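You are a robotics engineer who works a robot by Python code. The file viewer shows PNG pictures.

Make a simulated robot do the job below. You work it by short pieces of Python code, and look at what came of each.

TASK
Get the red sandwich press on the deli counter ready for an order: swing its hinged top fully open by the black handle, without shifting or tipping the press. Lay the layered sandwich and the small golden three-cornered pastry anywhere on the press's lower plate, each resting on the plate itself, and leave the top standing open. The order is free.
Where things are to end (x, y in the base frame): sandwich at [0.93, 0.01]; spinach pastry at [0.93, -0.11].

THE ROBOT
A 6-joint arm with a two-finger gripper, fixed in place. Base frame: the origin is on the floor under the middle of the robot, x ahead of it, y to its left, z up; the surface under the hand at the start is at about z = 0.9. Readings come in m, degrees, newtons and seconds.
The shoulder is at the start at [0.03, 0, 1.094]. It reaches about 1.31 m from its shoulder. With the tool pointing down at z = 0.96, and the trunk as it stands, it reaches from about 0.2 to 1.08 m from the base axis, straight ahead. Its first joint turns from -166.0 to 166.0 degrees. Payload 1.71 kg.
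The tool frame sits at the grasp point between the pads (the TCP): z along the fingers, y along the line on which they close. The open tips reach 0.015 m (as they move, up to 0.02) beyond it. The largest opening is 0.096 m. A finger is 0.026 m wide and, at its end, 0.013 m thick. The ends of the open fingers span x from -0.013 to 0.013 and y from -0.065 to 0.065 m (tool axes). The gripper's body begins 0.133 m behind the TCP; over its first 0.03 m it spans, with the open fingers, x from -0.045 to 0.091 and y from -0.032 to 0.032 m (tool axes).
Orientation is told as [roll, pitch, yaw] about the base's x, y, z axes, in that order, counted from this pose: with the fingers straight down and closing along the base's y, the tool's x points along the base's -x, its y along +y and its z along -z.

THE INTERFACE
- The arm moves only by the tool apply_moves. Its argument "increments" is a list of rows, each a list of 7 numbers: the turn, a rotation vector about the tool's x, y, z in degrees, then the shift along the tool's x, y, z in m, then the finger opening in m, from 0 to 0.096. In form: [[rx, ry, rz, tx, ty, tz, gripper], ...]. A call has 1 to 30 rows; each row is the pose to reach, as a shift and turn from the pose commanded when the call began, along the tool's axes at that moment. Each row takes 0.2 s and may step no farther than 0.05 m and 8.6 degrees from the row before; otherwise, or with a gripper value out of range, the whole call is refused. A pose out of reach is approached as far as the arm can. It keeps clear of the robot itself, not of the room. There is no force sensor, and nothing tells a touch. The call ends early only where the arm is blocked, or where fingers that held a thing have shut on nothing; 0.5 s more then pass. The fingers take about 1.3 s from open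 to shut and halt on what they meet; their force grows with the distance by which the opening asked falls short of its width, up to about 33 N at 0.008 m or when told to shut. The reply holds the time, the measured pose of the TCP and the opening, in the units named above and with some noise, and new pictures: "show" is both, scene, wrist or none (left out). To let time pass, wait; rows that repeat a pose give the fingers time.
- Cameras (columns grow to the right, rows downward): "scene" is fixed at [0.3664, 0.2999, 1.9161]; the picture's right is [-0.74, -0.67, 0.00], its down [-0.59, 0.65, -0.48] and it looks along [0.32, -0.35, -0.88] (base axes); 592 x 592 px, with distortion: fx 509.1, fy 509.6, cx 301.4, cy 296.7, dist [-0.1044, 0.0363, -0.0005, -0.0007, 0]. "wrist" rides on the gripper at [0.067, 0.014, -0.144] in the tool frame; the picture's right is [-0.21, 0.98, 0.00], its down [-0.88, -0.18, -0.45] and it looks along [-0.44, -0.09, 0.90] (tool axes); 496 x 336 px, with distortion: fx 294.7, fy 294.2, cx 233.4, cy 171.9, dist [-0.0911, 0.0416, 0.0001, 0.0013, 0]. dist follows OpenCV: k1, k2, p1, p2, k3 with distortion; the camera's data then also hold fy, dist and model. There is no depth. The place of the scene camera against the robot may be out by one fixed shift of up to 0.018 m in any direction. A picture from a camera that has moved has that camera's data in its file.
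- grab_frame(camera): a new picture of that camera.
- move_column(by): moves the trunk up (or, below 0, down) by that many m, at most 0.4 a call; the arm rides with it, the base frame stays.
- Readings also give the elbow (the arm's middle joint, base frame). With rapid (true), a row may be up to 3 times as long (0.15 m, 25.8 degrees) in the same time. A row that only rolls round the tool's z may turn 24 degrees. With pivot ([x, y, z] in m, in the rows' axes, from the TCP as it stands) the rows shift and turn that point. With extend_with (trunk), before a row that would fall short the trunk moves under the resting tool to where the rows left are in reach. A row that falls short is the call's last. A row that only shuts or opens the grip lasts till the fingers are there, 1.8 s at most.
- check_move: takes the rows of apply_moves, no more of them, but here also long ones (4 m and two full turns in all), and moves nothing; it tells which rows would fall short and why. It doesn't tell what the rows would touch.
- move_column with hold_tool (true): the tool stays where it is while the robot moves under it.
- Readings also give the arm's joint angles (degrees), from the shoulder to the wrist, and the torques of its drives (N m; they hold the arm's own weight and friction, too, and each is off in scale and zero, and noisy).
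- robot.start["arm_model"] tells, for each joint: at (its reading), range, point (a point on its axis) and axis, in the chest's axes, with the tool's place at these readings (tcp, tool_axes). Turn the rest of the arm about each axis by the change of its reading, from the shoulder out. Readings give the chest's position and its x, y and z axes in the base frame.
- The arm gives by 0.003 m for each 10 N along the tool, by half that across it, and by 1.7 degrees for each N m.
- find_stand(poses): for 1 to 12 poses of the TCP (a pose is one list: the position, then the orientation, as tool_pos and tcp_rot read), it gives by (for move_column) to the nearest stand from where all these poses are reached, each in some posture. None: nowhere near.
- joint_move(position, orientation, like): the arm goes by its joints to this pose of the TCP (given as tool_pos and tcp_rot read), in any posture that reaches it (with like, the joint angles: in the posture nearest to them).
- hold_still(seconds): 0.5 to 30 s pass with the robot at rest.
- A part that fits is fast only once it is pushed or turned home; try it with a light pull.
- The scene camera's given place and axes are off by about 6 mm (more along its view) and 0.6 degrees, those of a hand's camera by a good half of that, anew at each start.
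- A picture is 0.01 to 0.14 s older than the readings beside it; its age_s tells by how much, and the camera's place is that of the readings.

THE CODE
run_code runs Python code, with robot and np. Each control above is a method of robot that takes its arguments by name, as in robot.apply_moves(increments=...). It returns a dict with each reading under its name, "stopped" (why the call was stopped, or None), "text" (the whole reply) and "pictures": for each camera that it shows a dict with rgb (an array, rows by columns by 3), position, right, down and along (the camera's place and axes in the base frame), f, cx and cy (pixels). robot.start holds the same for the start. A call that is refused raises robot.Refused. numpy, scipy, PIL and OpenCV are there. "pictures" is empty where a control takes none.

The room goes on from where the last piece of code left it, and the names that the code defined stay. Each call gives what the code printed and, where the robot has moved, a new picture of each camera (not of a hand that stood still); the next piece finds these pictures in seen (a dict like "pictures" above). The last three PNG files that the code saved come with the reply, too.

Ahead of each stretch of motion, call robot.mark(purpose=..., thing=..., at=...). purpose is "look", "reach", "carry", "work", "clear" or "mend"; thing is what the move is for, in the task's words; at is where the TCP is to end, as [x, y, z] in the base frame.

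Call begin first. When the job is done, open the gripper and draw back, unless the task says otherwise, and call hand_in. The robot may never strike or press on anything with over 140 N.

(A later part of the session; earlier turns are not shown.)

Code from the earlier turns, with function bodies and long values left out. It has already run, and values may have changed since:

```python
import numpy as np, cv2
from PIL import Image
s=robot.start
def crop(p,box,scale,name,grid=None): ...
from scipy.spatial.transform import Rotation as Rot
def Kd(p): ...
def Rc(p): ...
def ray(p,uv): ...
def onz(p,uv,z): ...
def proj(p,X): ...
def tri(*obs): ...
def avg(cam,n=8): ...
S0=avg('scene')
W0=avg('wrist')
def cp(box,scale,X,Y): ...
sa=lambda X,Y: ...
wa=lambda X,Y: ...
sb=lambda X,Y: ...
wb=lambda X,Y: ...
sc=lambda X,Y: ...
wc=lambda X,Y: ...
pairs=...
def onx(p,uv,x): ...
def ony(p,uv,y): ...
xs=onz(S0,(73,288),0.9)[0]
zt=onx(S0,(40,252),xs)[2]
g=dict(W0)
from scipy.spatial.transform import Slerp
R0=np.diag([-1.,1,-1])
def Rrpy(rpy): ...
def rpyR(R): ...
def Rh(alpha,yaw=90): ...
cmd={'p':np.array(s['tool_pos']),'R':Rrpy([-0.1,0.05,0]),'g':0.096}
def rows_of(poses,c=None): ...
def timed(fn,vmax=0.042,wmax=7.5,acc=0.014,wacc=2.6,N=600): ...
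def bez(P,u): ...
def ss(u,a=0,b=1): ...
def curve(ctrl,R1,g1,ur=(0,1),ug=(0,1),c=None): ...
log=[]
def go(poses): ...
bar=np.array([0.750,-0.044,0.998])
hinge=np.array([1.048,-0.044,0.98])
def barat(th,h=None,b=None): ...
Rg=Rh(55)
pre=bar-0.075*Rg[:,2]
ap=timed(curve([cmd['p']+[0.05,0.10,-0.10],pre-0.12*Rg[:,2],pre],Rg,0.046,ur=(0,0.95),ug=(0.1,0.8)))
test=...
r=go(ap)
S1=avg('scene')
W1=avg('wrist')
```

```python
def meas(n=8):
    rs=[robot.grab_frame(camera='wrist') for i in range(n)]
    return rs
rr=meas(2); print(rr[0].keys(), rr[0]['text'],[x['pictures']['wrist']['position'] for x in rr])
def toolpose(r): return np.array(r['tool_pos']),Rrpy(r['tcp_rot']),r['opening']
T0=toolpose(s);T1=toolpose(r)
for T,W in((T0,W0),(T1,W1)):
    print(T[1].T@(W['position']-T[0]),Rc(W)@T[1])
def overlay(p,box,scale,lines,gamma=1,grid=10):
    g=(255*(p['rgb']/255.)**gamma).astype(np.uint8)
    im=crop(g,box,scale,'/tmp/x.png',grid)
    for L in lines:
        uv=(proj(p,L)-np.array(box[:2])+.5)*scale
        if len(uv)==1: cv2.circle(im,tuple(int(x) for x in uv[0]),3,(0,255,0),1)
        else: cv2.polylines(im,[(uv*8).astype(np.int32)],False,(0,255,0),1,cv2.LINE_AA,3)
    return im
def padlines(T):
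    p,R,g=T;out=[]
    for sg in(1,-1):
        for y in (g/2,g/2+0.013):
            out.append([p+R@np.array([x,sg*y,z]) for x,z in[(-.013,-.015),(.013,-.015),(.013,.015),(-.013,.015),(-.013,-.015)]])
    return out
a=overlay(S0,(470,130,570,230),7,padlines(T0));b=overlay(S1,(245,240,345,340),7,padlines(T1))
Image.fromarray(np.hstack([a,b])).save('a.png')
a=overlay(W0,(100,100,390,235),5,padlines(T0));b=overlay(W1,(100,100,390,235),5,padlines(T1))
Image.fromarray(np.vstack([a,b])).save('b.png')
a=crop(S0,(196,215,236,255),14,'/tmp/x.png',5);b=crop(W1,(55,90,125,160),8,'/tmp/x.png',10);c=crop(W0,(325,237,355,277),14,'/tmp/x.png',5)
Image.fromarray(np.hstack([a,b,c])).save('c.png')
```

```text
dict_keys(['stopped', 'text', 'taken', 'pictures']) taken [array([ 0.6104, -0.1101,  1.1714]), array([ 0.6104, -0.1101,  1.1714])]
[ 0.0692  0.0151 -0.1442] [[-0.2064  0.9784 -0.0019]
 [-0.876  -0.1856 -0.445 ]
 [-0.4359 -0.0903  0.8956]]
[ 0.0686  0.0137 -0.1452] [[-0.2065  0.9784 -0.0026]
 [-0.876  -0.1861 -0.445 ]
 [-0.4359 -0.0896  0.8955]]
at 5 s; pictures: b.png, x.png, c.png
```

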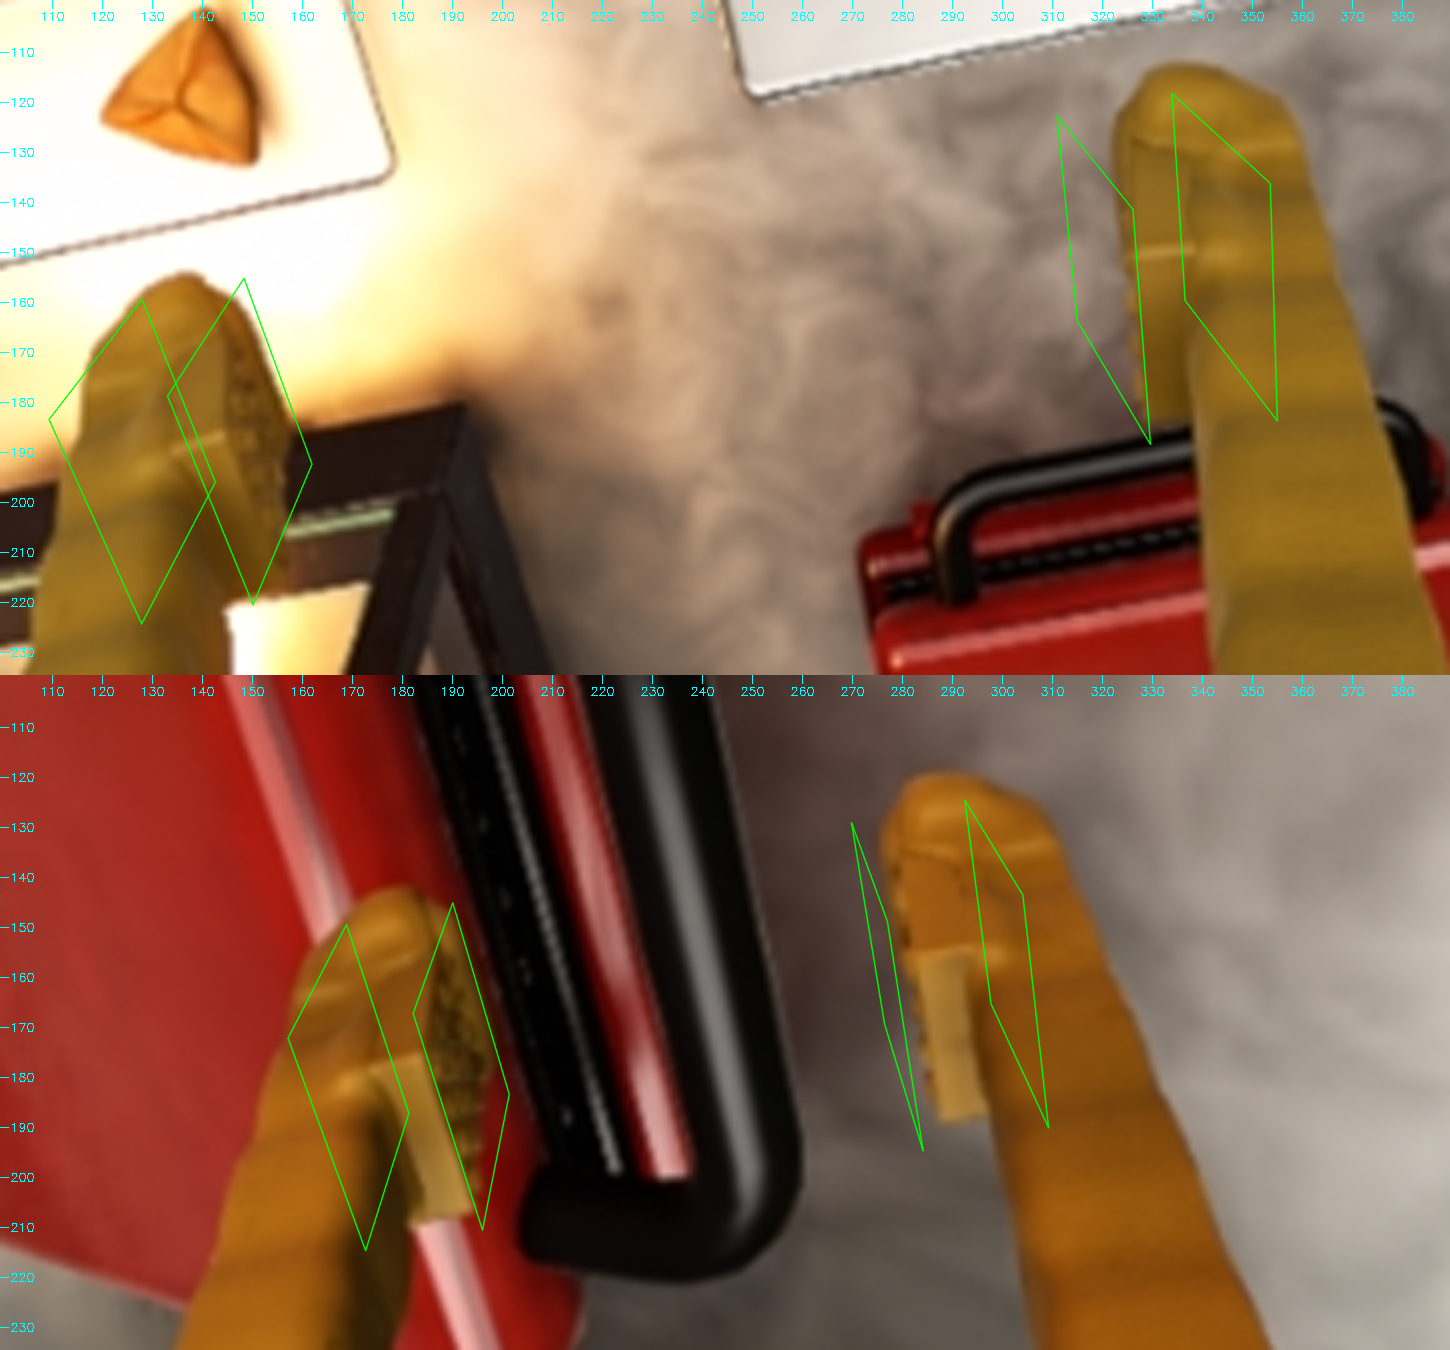

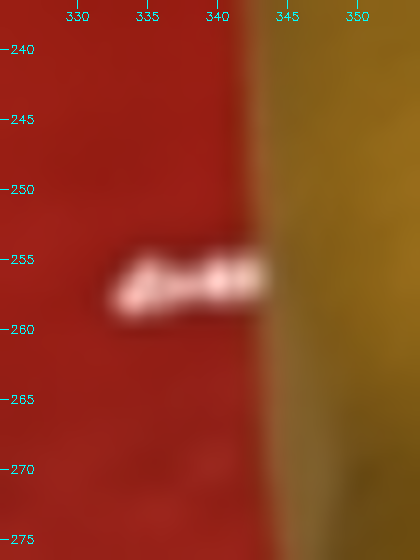

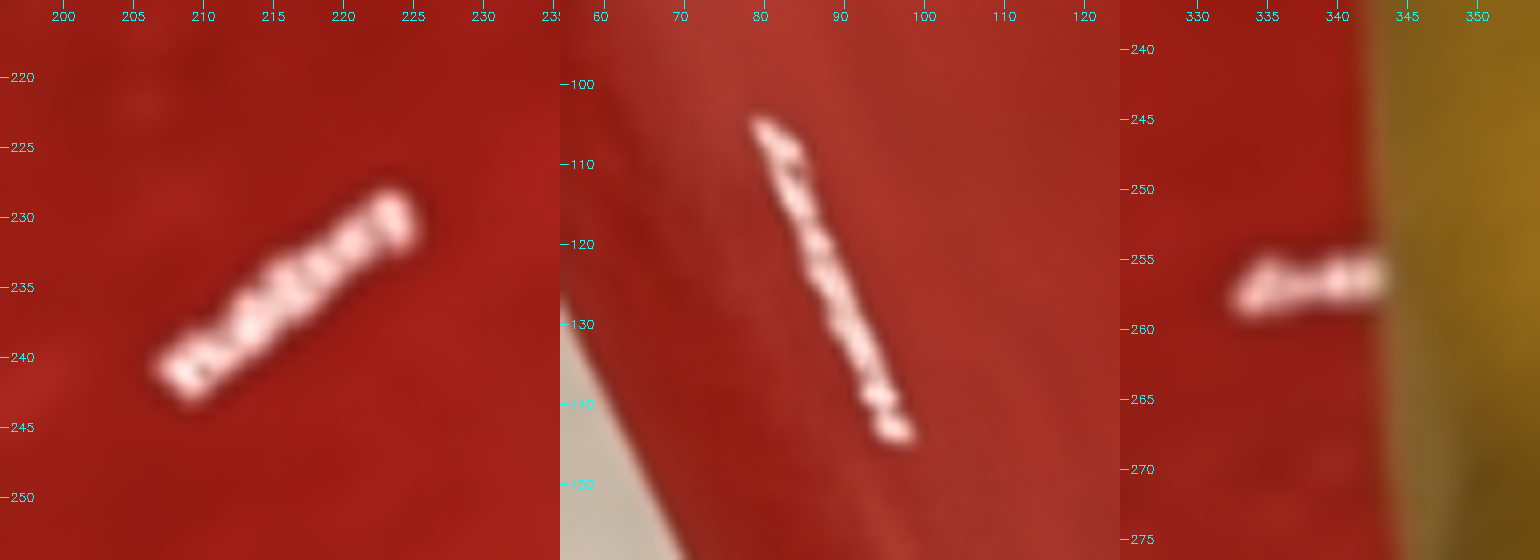

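```python
_crop=crop
def crop(p,box,scale,name=None,grid=None):
    return _crop(p,box,scale,name if name and name!='/tmp/x.png' else '/tmp/x.bmp',grid)
a=overlay(S0,(470,130,570,230),7,padlines(T0));b=overlay(S1,(245,240,345,340),7,padlines(T1))
Image.fromarray(np.hstack([a,b])).save('a.png')
w1=lambda X,Y:cp((0,0),3,X,Y)
lr=[(S0,(224.3,229.3)),(W0,(332.9,257.5)),(W1,(80,104.8))]
print(tri(*lr),tri(lr[0],lr[2]),tri(lr[1],lr[2]))
print(tri((S0,(207.9,241.8)),(W1,(96.8,144.5))))
print('tray',tri((S0,sa(65,737)),(W1,w1(1393,918))),tri((W0,wa(993,370)),(W1,w1(1393,918))))
# bar edges as lines in the x-z plane
def ang(p,uv):
    o,v=ray(p,uv); return np.degrees(np.arctan2(-v[2],v[0]))
for uv in [w1(573,0),w1(645,300),w1(716,598),w1(668,0),w1(727,300),w1(778,560)]: print(ang(W1,uv))
def handle_lines(th=0,b=None,h=None,rad=0.0,w=0.107,L=0.057,rc=0.025):
    b=bar if b is None else b;h=hinge if h is None else h
    pts=[[L,-w,0]]+[[rc-rc*np.sin(a),-w+rc-rc*np.cos(a),0] for a in np.linspace(0,np.pi/2,8)]
    pts=pts+[[0,y,0] for y in np.linspace(-w+rc,w-rc,12)]+[[x,-y,z] for x,y,z in pts[::-1]]
    return h+Rot.from_euler('y',th,degrees=True).apply(np.array(pts)+b-h)
Image.fromarray(overlay(W1,(0,0,330,270),4,[handle_lines()],0.5,20)).save('b.png')
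Image.fromarray(np.hstack([overlay(S0,(120,160,320,350),4,[handle_lines(),[hinge+[0,-.075,0],hinge+[0,.075,0]]],0.5,20),overlay(W0,(250,140,430,330),4,[handle_lines()],0.5,20)])).save('c.png')
```

```text
(array([ 0.9262, -0.0705,  1.0216]), [0.0007614971734787191, 0.003944250954179662, 0.004382207205163902]) (array([ 0.9298, -0.073 ,  1.0188]), [0.0018415768871968593, 0.0018415768871967106]) (array([ 0.9202, -0.0717,  1.0256]), [0.003958041356293815, 0.003958041356293876])
(array([ 0.9323, -0.0263,  1.018 ]), [0.0011656163065078512, 0.0011656163065079236])
tray (array([0.5783, 0.192 , 0.9   ]), [0.002745926225390656, 0.0027459262253909807]) (array([0.577 , 0.1912, 0.9014]), [0.001782108372394665, 0.0017821083723948792])
48.892103299111135
48.9541229104768
48.9688071140476
54.196473369880984
54.12635388766035
54.093504710233155
at 5 s; pictures: a.png, b.png, c.png
```

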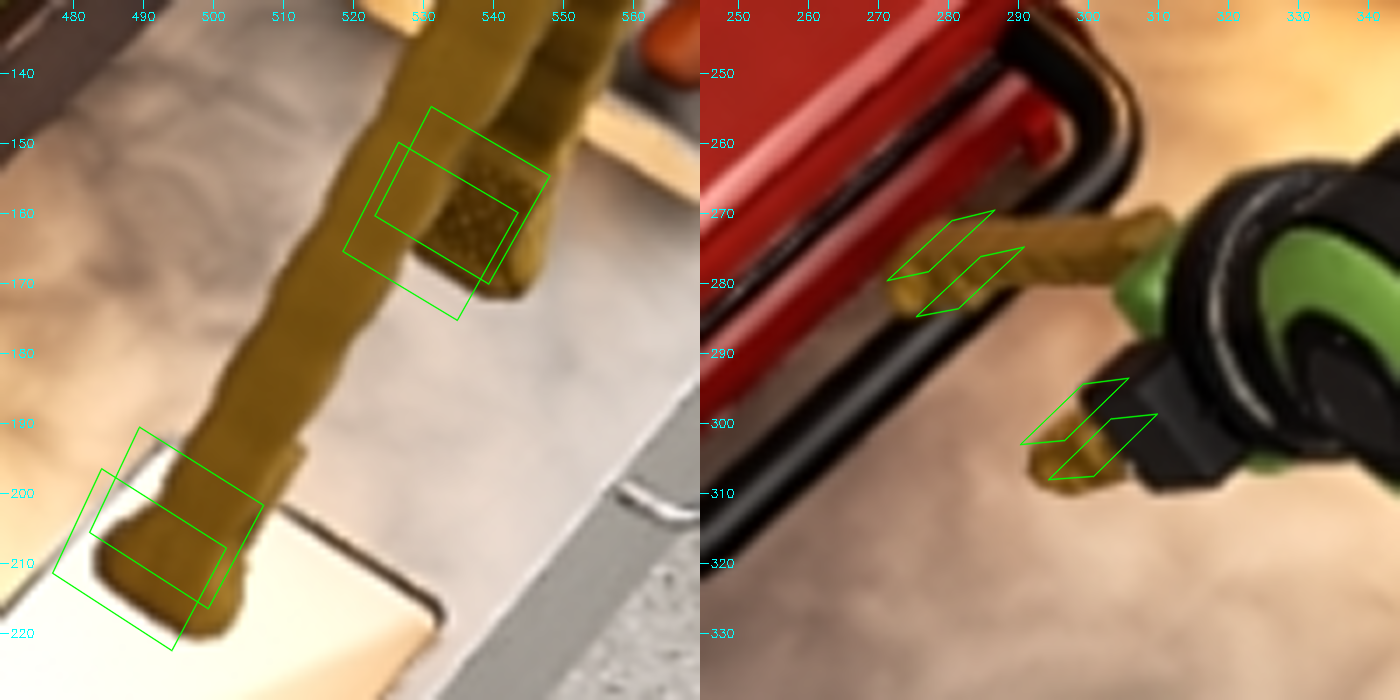

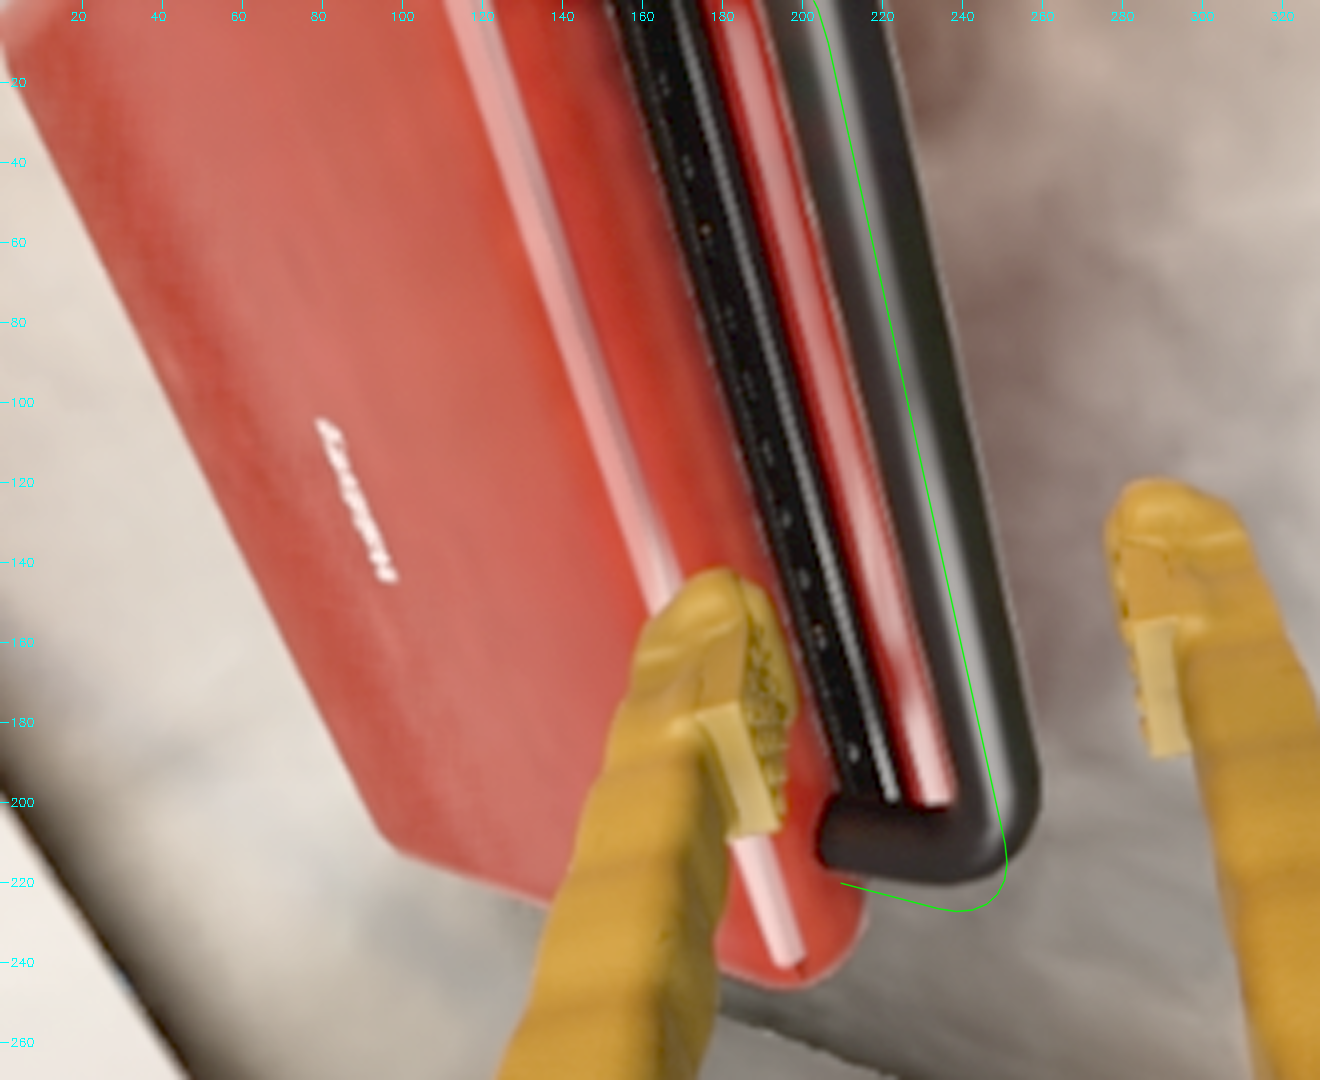

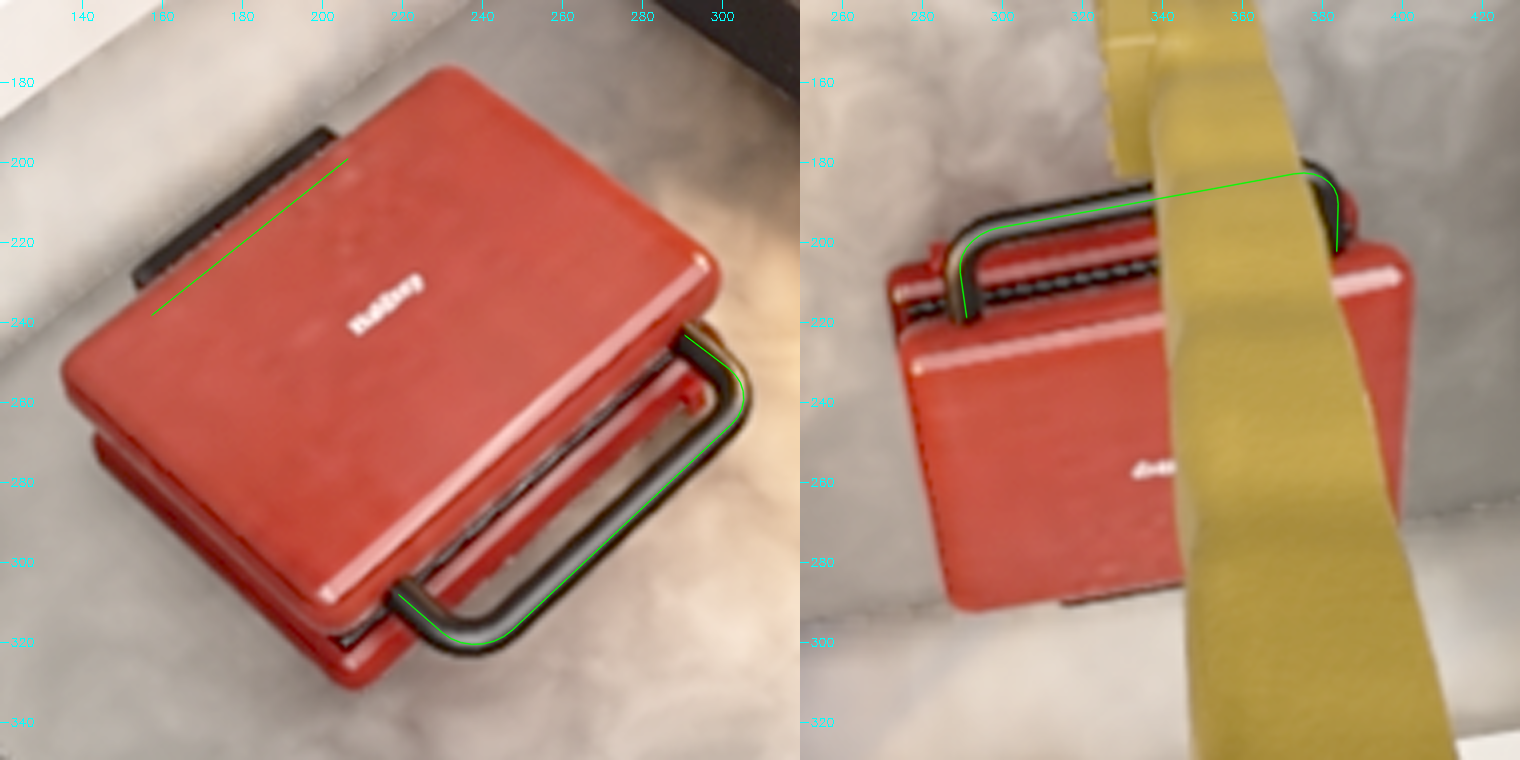

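```python
from scipy.optimize import least_squares
from scipy.ndimage import map_coordinates
Mc=np.array([[-0.2064,0.9784,-0.002],[-0.876,-0.1858,-0.445],[-0.4359,-0.09,0.8956]]);Mc=Rot.from_matrix(Mc).as_matrix(); mp=np.array([0.0685,0.0144,-0.1447])
def corrS(p,d):
    q=dict(p);R=Rot.from_matrix(Rc(p)).as_matrix()@Rot.from_rotvec(d[3:]).as_matrix().T
    q.update(position=np.array(p['position'])+d[:3],right=R[0],down=R[1],along=R[2]);return q
def toolof(p):
    Rt=Rot.from_matrix(Rc(p).T@Mc).as_matrix(); return np.array(p['position'])-Rt@mp,Rt
def corrW(p,d):
    _,Rt=toolof(p); return corrS(p,np.r_[Rt@d[:3],Rt@d[3:]])
views={'S0':S0,'W0':W0,'W1':W1}
pts={k:[('S0',a),('W0',b)] for k,(a,b) in pairs.items() if k.startswith(('tray','sand','pastry top'))}
pts['tray1 far left'].append(('W1',w1(1393,918)))
pts['logoR']=[('S0',(224.3,229.3)),('W0',(332.9,257.5)),('W1',(80,104.8))]
pts['logoL']=[('S0',(207.9,241.8)),('W1',(96.8,144.5))]
pts['speck']=[('S0',sb(420,436)),('W0',wb(895,143))]
w4=lambda X,Y:cp((0,0),4,X,Y)
sil={'W1':[w1(573,0),w1(645,300),w1(716,598),w1(668,0),w1(727,300),w1(778,560),w4(860,795),w4(930,806),w4(850,874),w4(920,884),w4(1015,855)],
'S0':[sc(700,700),sc(850,562),sc(700,753),sc(850,615),sc(540,746),sc(515,785),sc(585,822),sc(941,495),sc(865,455),sc(905,430)],
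'W0':[wc(330,193),wc(500,159),wc(330,239),wc(500,205),wc(220,310),wc(269,310),wc(240,226),wc(820,200),wc(780,205),wc(795,133)]}
def hl(b,w,rc,dz=0):
    pts=[[0.07,-w,0]]+[[rc-rc*np.sin(a),-w+rc-rc*np.cos(a),0] for a in np.linspace(0,np.pi/2,8)]
    pts=np.array(pts+[[x,-y,z] for x,y,z in pts[::-1]]); pts[:,2]=pts[:,0]*dz
    return pts+b
def raydist(o,v,L):
    Q=(L-o);Q=Q-np.outer(Q@v,v);a=Q[:-1];d=Q[1:]-a
    t=np.clip(-(a*d).sum(1)/((d*d).sum(1)+1e-15),0,1);return np.linalg.norm(a+d*t[:,None],axis=1).min()
fing={'W0':[(144.4,186),(156,219.3),(324.5,150.6),(327.5,184)],'W1':[(183.4,175.2),(194,207.5),(282.5,155.2),(287.2,189)]}
names=list(pts)
def resid(x,det=False):
    V={k:(corrS(p,x[:6]) if k[0]=='S' else corrW(p,x[6:12])) for k,p in views.items()}
    out=[x[:3]/0.011,x[3:6]/np.radians(.5),x[6:9]/0.003,x[9:12]/np.radians(.3)]
    b=x[12:15];w,rc,rad,dz=x[15:19];L=hl(b,w,rc,dz);out.append([dz/0.1])
    for k,l in sil.items():
        e=[]
        for uv in l:
            o,v=ray(V[k],uv); e.append((raydist(o,v,L)-rad)/np.linalg.norm(b-o)*V[k]['f']/0.7)
        out.append(e)
    for i,n in enumerate(names):
        X=x[19+3*i:22+3*i]
        for k,uv in pts[n]: out.append((proj(V[k],X)[0]-uv)/0.7)
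    zs=np.array([x[21+3*i] for i,n in enumerate(names) if n.startswith('tray')]);out.append((zs-zs.mean())/0.001)
    for k,l in fing.items():
        tp,Rt=toolof(views[k]);Q=[]
        for uv in l:
            o,v=ray(V[k],uv);o=Rt.T@(o-tp);v=Rt.T@v;Q.append(o+v*(-0.015-o[2])/v[2])
        m=np.mean(Q,0);out.append([m[0]/0.002,m[1]/0.0006])
    for k,g,sg,uv in[('W0',.096,1,(493.5,211)),('W1',.047,-1,(277,280.5)),('W1',.047,1,(298,304.5))]:
        tp,Rt=toolof(views[k]);out.append((proj(V['S0'],tp+Rt@[0,sg*(g/2+.008),0.008 if g>.09 else .011])[0]-uv)/1.5)
    if det: return out
    return np.concatenate(out)
x0=np.r_[np.zeros(12),bar,.107,.025,.01,0,np.concatenate([tri(*[(views[k],uv) for k,uv in pts[n]])[0] for n in names])]
sol=least_squares(resid,x0,x_scale=0.01,loss='soft_l1');x=sol.x
sd=np.sqrt(np.diag(np.linalg.inv(sol.jac.T@sol.jac)))
print(sol.cost,len(sol.fun));print(x[:3],np.degrees(x[3:6]),x[6:9],np.degrees(x[9:12]));print(x[12:19],sd[12:19])
for i,n in enumerate(names):print(n,x[19+3*i:22+3*i])
print(np.round(sol.fun,1))
dS,dW=x[:6].copy(),x[6:12].copy()
```

```text
24.205575737329013 125
[-0.0009 -0.0075 -0.0191] [-0.4216 -0.3551  0.5872] [-0.0024 -0.0006  0.0039] [ 0.1582 -0.1115  0.5085]
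[ 0.7584 -0.0515  0.987   0.1052  0.0287  0.0098  0.0617] [0.002  0.0016 0.0026 0.0008 0.0022 0.0002 0.041 ]
tray1 far right [ 0.5819 -0.2065  0.9083]
tray1 near right [ 0.468  -0.2052  0.9085]
tray1 near left [0.4669 0.183  0.9081]
tray1 far left [0.5822 0.1831 0.9089]
sand far right [0.5615 0.0412 0.9346]
sand near right [0.4864 0.04   0.9338]
sand near left [0.4872 0.1578 0.9321]
sand far left [0.562  0.1577 0.9342]
pastry top [ 0.5241 -0.4524  0.934 ]
tray2 far left [ 0.5825 -0.3754  0.9083]
tray2 near left [ 0.4665 -0.3743  0.9083]
tray2 near right [ 0.468  -0.667   0.9085]
logoR [ 0.9276 -0.0737  1.0208]
logoL [ 0.9291 -0.0276  1.0207]
speck [ 0.4626 -0.6529  0.7026]
[-0.1 -0.7 -1.7 -0.8 -0.7  1.2 -0.8 -0.2  1.3  0.5 -0.4  1.7  0.6 -0.1
  1.6 -0.   2.3  0.7 -0.8  0.9  0.3  0.9 -0.5 -0.1 -1.7 -1.4 -0.9 -0.9
 -0.5 -0.5  0.3 -0.5 -1.   0.7 -1.4 -1.  -0.2 -0.7 -1.   0.3 -0.3  0.3
 -3.8  1.   0.3 -0.2  0.3  0.1  0.3  0.4 -0.   0.5 -0.  -1.2  0.6 -0.6
 -0.3  0.1  1.  -0.   0.2 -0.9  0.5  0.6  0.1  1.   0.4  0.4  0.1  0.6
 -0.3 -0.3 -0.1 -0.5  0.3  0.3  0.   0.5 -0.  -0.  -0.  -0.   0.1 -0.5
  0.3 -0.3  0.5 -0.1  0.4  0.2 -0.6  0.1 -0.4 -0.2  0.1 -0.2  0.2  0.1
  0.1 -0.  -0.   0.1 -0.  -0.  -0.2 -0.2 -0.1 -0.3 -0.1  0.  -0.3  0.5
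 -0.1 -0.1  0.  -1.6 -0.8 -0.6  0.5 -0.1  0.8  0.1 -1.3 -0.5 -0.4]
at 5 s; pictures: none, as the robot has not moved
```

```python
Sc=corrS(S0,dS);W0c=corrW(W0,dW);W1c=corrW(W1,dW)
bar=np.array([0.758,-0.051,0.987])
for z in(0.96,0.97,0.98,0.99,1.0):
    a=onz(Sc,sc(403,155),z);b=onz(Sc,sc(165,343),z);print(z,a,b,(a+b)[1]/2,onz(W0c,wc(390,792),z))
def box(c,h):
    c=np.array(c);h=np.array(h);L=[]
    for sz in(1,-1): L.append([c+h*[a,b,sz] for a,b in[(1,1),(1,-1),(-1,-1),(-1,1),(1,1)]])
    for a,b in[(1,1),(1,-1),(-1,-1),(-1,1)]: L.append([c+h*[a,b,1],c+h*[a,b,-1]])
    return L
for uv in [(605,0),(790,480),(700,0),(880,480),(760,0)]:
    print(uv,[onx(W1c,w4(*uv),xx)[2].round(4) for xx in(0.81,0.82,0.83)])
Image.fromarray(overlay(Sc,(120,160,320,350),6,box([.93,-.051,.998],[.12,.15,.023])+[hl(bar,.105,.028)],0.5,20)).save('a.png')
Image.fromarray(overlay(Sc,(140,180,220,250),12,[],0.4,10)).save('b.png')
```

```text
0.96 [ 1.0945 -0.1378  0.96  ] [1.0917 0.0111 0.96  ] -0.06330825101374501 [ 1.1089 -0.1194  0.96  ]
0.97 [ 1.0867 -0.1332  0.97  ] [1.0839 0.0141 0.97  ] -0.059512542897173476 [ 1.0968 -0.1207  0.97  ]
0.98 [ 1.079  -0.1286  0.98  ] [1.0762 0.0171 0.98  ] -0.05571683478060191 [ 1.0848 -0.1221  0.98  ]
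0.99 [ 1.0712 -0.124   0.99  ] [1.0684 0.0201 0.99  ] -0.05192112666403037 [ 1.0727 -0.1234  0.99  ]
1.0 [ 1.0634 -0.1194  1.    ] [1.0607 0.0231 1.    ] -0.048125418547458804 [ 1.0606 -0.1247  1.    ]
(605, 0) [np.float64(0.9896), np.float64(0.9805), np.float64(0.9714)]
(790, 480) [np.float64(0.9757), np.float64(0.9659), np.float64(0.9562)]
(700, 0) [np.float64(0.9636), np.float64(0.9532), np.float64(0.9428)]
(880, 480) [np.float64(0.9444), np.float64(0.933), np.float64(0.9216)]
(760, 0) [np.float64(0.945), np.float64(0.9337), np.float64(0.9223)]
at 5 s; pictures: a.png, b.png
```

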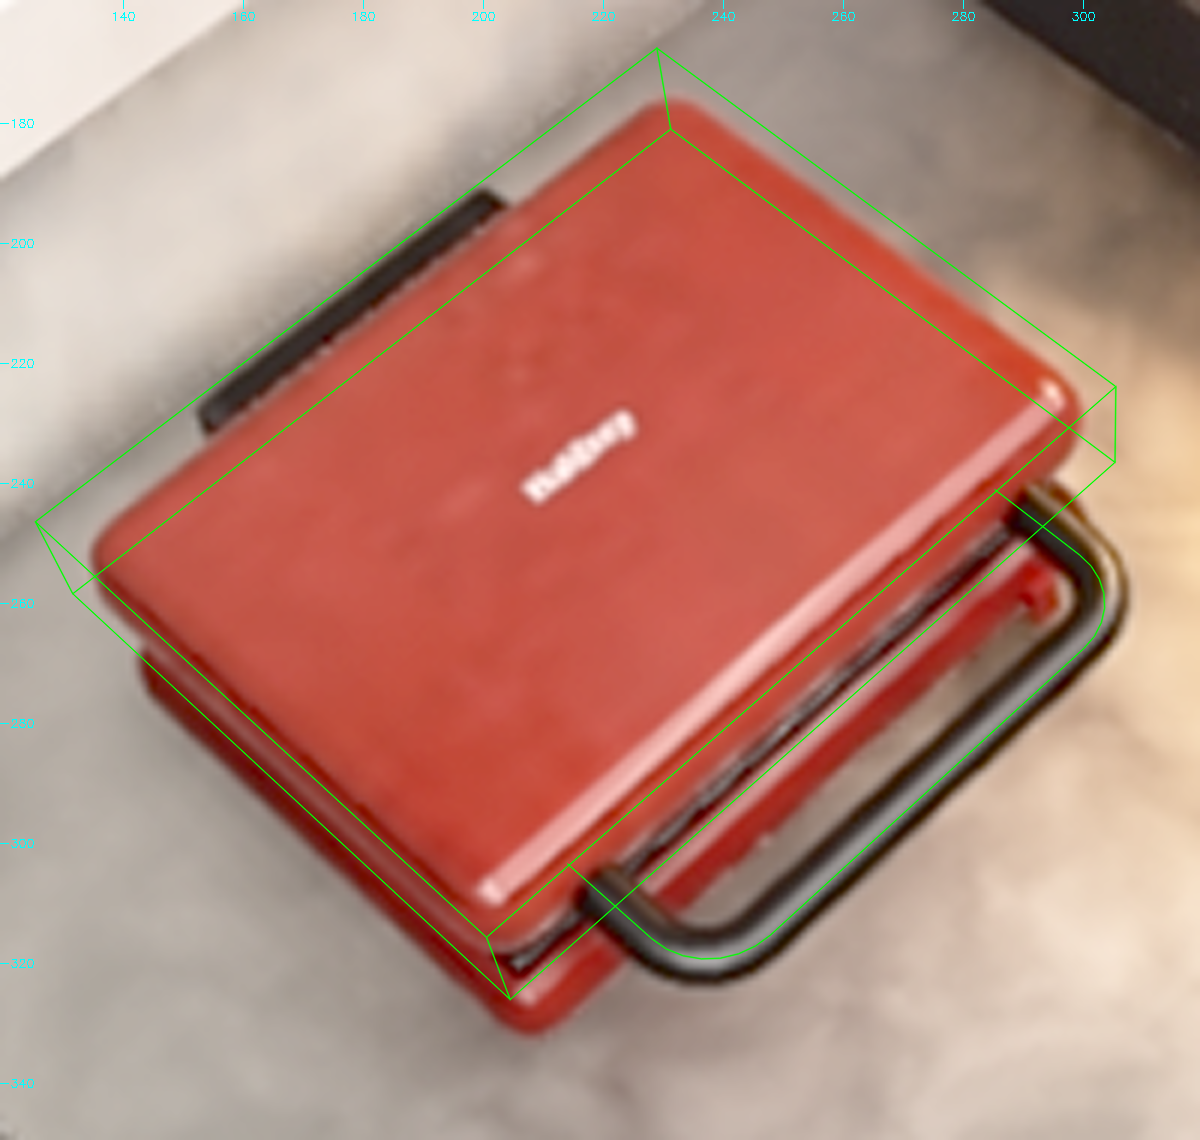

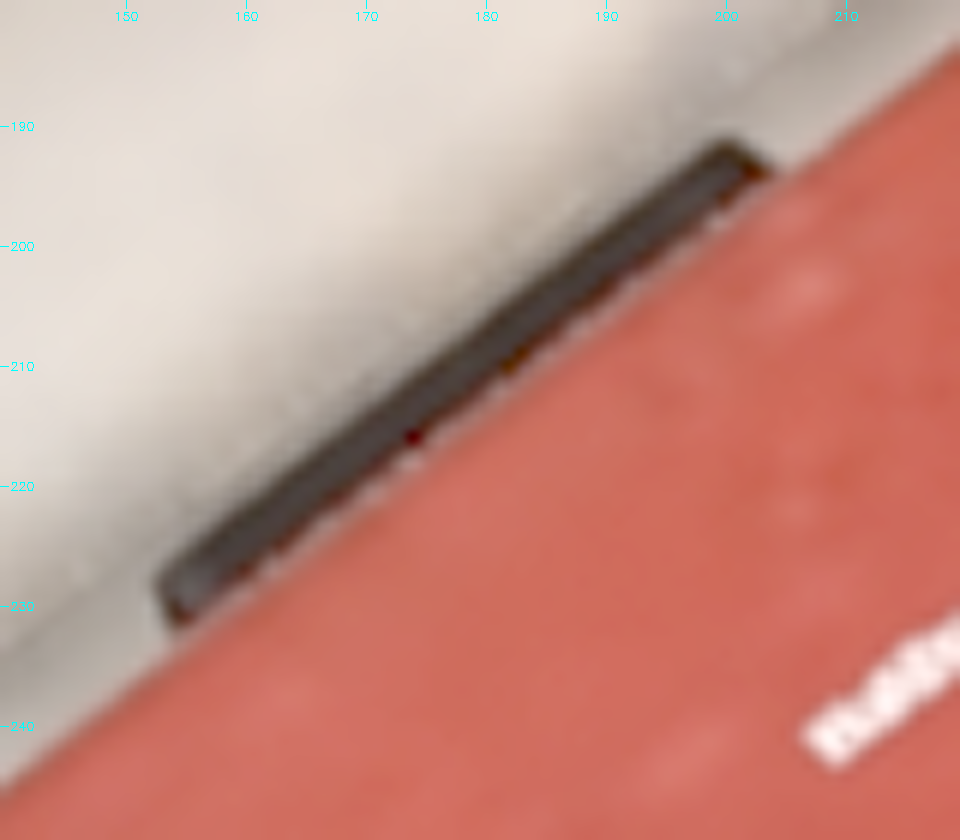

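```python
hinge=np.array([1.056,-0.051,0.978])
print(toolof(W0)[0],rpyR(toolof(W0)[1]),toolof(W1)[0],rpyR(toolof(W1)[1]))
cmd['p']=cmd['p']+np.array([-0.0015,0.0015,0.0008])
Rg=Rh(33);tgt=bar+0.003*Rg[:,2]
fn=curve([tgt-0.075*Rg[:,2]+[0,0,.004],tgt-0.035*Rg[:,2],tgt],Rg,0.036,ur=(0,0.9),ug=(0.7,1))
for u in np.linspace(0,1,11):
    p,R,g=fn(u);print(R.T@(bar-p),g)
ps=timed(fn,vmax=0.025,wmax=6,acc=0.01);print(len(ps))
ck=robot.check_move(increments=rows_of(ps))['text'];print(ck)
if ck.startswith('every'):
    robot.mark(purpose="reach",thing="black handle of the sandwich press",at=[float(x) for x in tgt])
    r=go(ps)
    S2=avg('scene');W2=avg('wrist')
    Image.fromarray(overlay(corrW(W2,dW),(0,0,496,336),3,[hl(bar,.105,.028)],0.6,20)).save('a.png')
```

```text
[ 0.4571 -0.2132  1.4138] [-0.2137  0.1019  0.0027] [ 0.7053 -0.0421  1.0608] [-34.9701   0.1939  89.9005]
[ 0.0085 -0.001   0.0901] 0.046
[ 0.0062 -0.006   0.0836] 0.046
[ 0.0044 -0.0074  0.0763] 0.046
[ 0.0029 -0.0067  0.0683] 0.046
[ 0.0018 -0.0048  0.0596] 0.046
[ 0.0011 -0.0027  0.0501] 0.046
[ 0.0005 -0.0009  0.04  ] 0.046
[0.0002 0.0001 0.0294] 0.046
[0.0001 0.0003 0.0186] 0.0434074074074074
[0.     0.0001 0.0077] 0.03859259259259259
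[-0.    -0.    -0.003] 0.036
8
every row is in reach
t: 6.6
tool_pos: [0.7609, -0.0516, 0.9859]
tcp_rot: [-57.0, -0.1, 90.0]
opening: 0.0364
joint angles: [5.8, 24.5, 0.0, 154.7, 9.0, 32.6, -100.6]
joint torques: [1.76, -35.5, 3.35, -14.41, 0.12, -0.66, 0.0]
elbow: [0.2371, -0.0202, 1.5507]
joints allow a turn about the tool's z of: [270.0, -70.0]
trunk travel left (down, up): [-0.261, 0.129]
chest position: [0.0168, -0.001, 1.095]
chest axes: [[0.9999, 0.0, -0.0158], [0.0, 1.0, 0.0], [0.0158, 0.0, 0.9999]]
cmd [ 0.7605 -0.051   0.9854] [-57.   0.  90.] err [ 0.0004 -0.0006  0.0005] [ 0.1 -0.  -0. ]
at 7 s; pictures: scene, wrist, a.png
```

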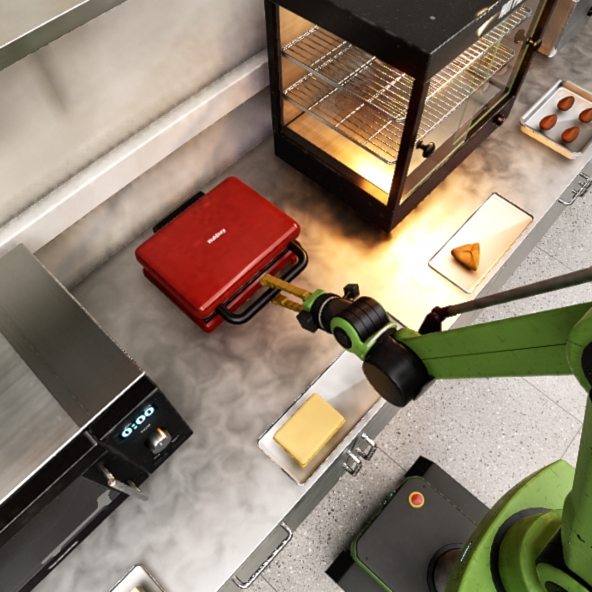

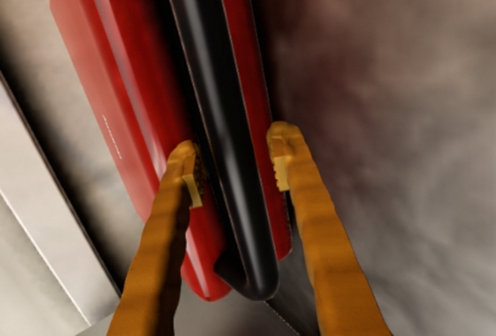

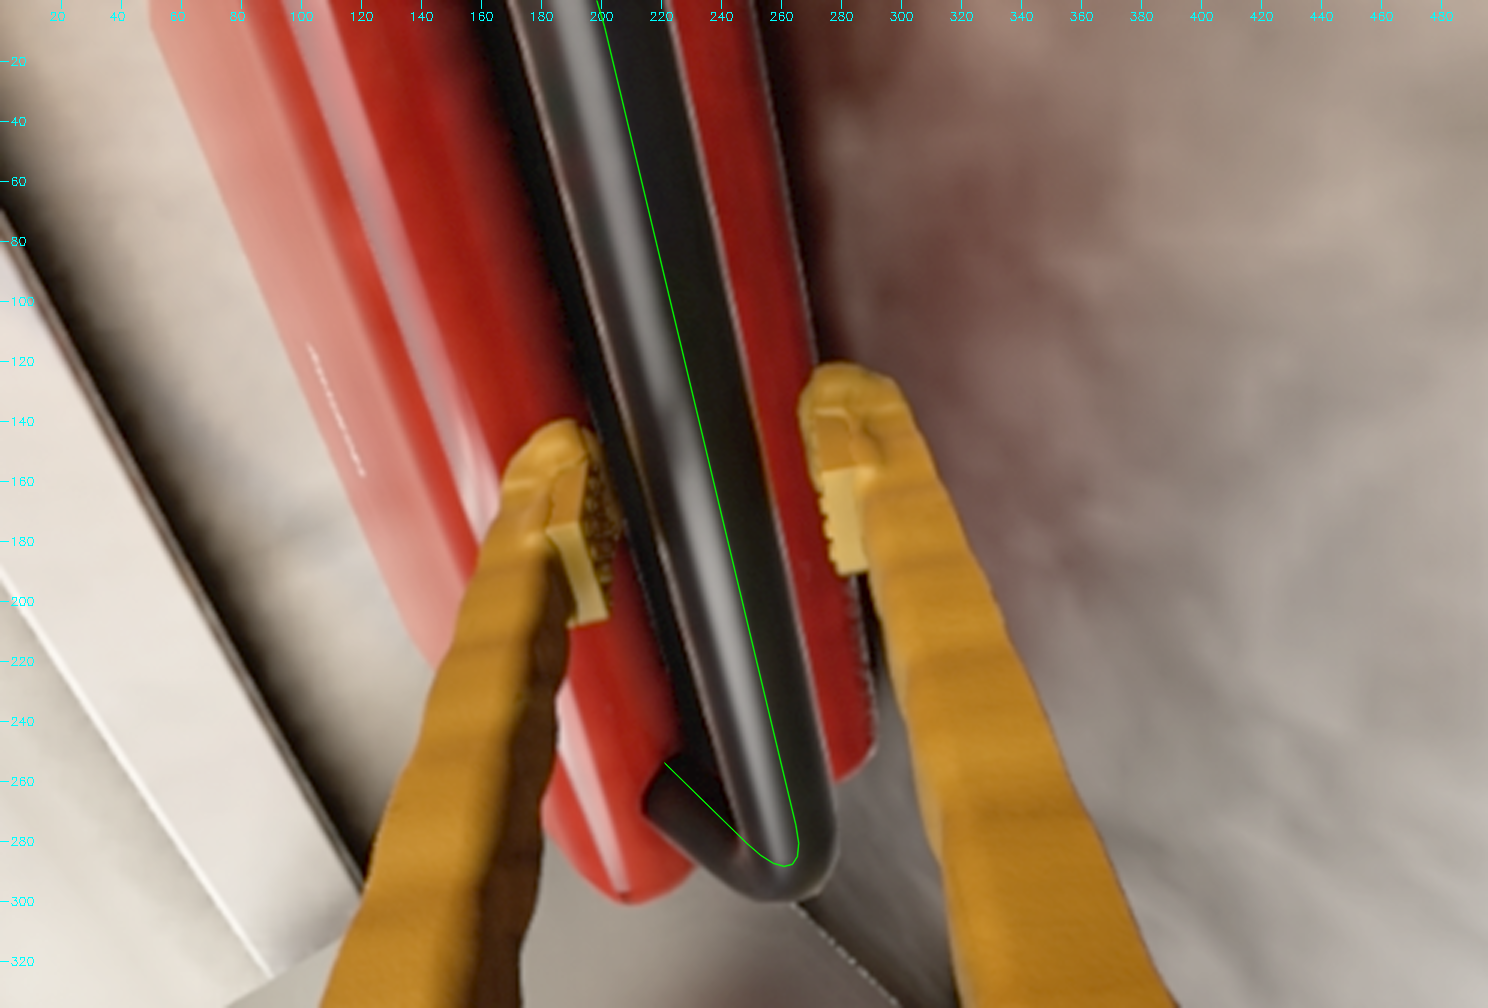

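```python
views['W2']=W2
sil['W2']=[w1(512,0),w1(598,300),w1(712,750),w1(672,0),w1(735,300),w1(827,750),w1(700,866),w1(770,901),w1(712,795)]
sil['W0']=[u for i,u in enumerate(sil['W0']) if i!=8]
pts['logoR'].append(('W2',w1(309,343)));pts['logoL'].append(('W2',w1(364,477)))
fing['W2']=[w1(579,521),w1(609,619),w1(820,472),w1(838,574)]
sol=least_squares(resid,x,x_scale=0.01,loss='soft_l1');x=sol.x
sd=np.sqrt(np.diag(np.linalg.inv(sol.jac.T@sol.jac)))
print(sol.cost,len(sol.fun));print(x[:3],np.degrees(x[3:6]),x[6:9],np.degrees(x[9:12]));print(x[12:19],sd[12:19])
for i,n in enumerate(names):print(n,x[19+3*i:22+3*i])
dS,dW=x[:6].copy(),x[6:12].copy()
print(toolof(W2)[0],toolof(W2)[1].T@(x[12:15]-toolof(W2)[0]))
```

```text
44.71649613973961 139
[-0.0003 -0.0061 -0.0201] [-0.5862 -0.3374  0.4712] [-0.0013 -0.0003  0.0018] [ 0.2229 -0.1163  0.5832]
[ 0.7579 -0.0527  0.9878  0.1047  0.0278  0.0101  0.1082] [0.001  0.0012 0.0008 0.0008 0.002  0.0002 0.0319]
tray1 far right [ 0.5807 -0.2072  0.9108]
tray1 near right [ 0.467  -0.2057  0.9109]
tray1 near left [0.4664 0.1819 0.9106]
tray1 far left [0.5815 0.1816 0.9114]
sand far right [0.5607 0.0402 0.9372]
sand near right [0.4858 0.0392 0.9363]
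sand near left [0.4867 0.1567 0.9348]
sand far left [0.5613 0.1564 0.9369]
pastry top [ 0.5227 -0.4529  0.9366]
tray2 far left [ 0.5811 -0.3761  0.9108]
tray2 near left [ 0.4652 -0.3748  0.9108]
tray2 near right [ 0.4664 -0.6677  0.9109]
logoR [ 0.926  -0.0755  1.0231]
logoL [ 0.9271 -0.0293  1.0232]
speck [ 0.4607 -0.6522  0.7079]
[ 0.7617 -0.0515  0.9874] [ 0.0012  0.0018 -0.0034]
at 7 s; pictures: none, as the robot has not moved
```

```python
bar=np.array([0.7577,-0.051,0.987])
def arc(th0,th1,al,sf,g):
    def fn(u):
        th=th0+(th1-th0)*u;R=Rh(al(th));return (barat(th)-sf(th)*R[:,2],R,g)
    return fn
al=lambda th:33+12*th/100
sf=lambda th:-0.0034+0.007*(1-np.exp(-th/18))
ps=timed(arc(0,42,al,sf,0.0205),vmax=0.022,acc=0.007)
print(len(ps),robot.check_move(increments=rows_of(ps))['text'])
robot.mark(purpose="work",thing="hinged top of the sandwich press, by its black handle",at=[float(v) for v in ps[-1][0]])
r=go([(cmd['p'],cmd['R'],0.0205)]+ps)
S3=avg('scene');W3=avg('wrist')
def lidx(P,th,h=None):
    h=hinge if h is None else h
    return h+Rot.from_euler('y',th,degrees=True).apply(np.array(P)-h)
HL=hl(x[12:15],x[15],x[16],x[18])
Image.fromarray(overlay(corrW(W3,dW),(0,0,496,336),3,[lidx(HL,42)],0.6,20)).save('a.png')
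Image.fromarray(overlay(corrS(S3,dS),(120,130,340,350),5,[lidx(HL,42)],0.6,20)).save('b.png')
```

```text
13 every row is in reach
t: 10.3
tool_pos: [0.8382, -0.0505, 1.1872]
tcp_rot: [-51.8, 0.0, 89.8]
opening: 0.0212
joint angles: [4.9, 10.7, 0.0, 120.3, 6.3, 37.5, -97.9]
joint torques: [0.34, -33.96, 3.69, -24.93, 0.4, -1.39, 0.05]
elbow: [0.1227, -0.0072, 1.585]
joints allow a turn about the tool's z of: [270.0, -70.0]
trunk travel left (down, up): [-0.261, 0.129]
chest position: [0.0169, -0.001, 1.0949]
chest axes: [[0.9999, 0.0, -0.0158], [0.0, 1.0, 0.0], [0.0158, 0.0, 0.9999]]
cmd [ 0.838  -0.051   1.1861] [-51.96  -0.    90.  ] err [0.0002 0.0005 0.0011] [ 0.0003  0.16   -0.2   ]
at 10 s; pictures: scene, wrist, a.png, b.png
```

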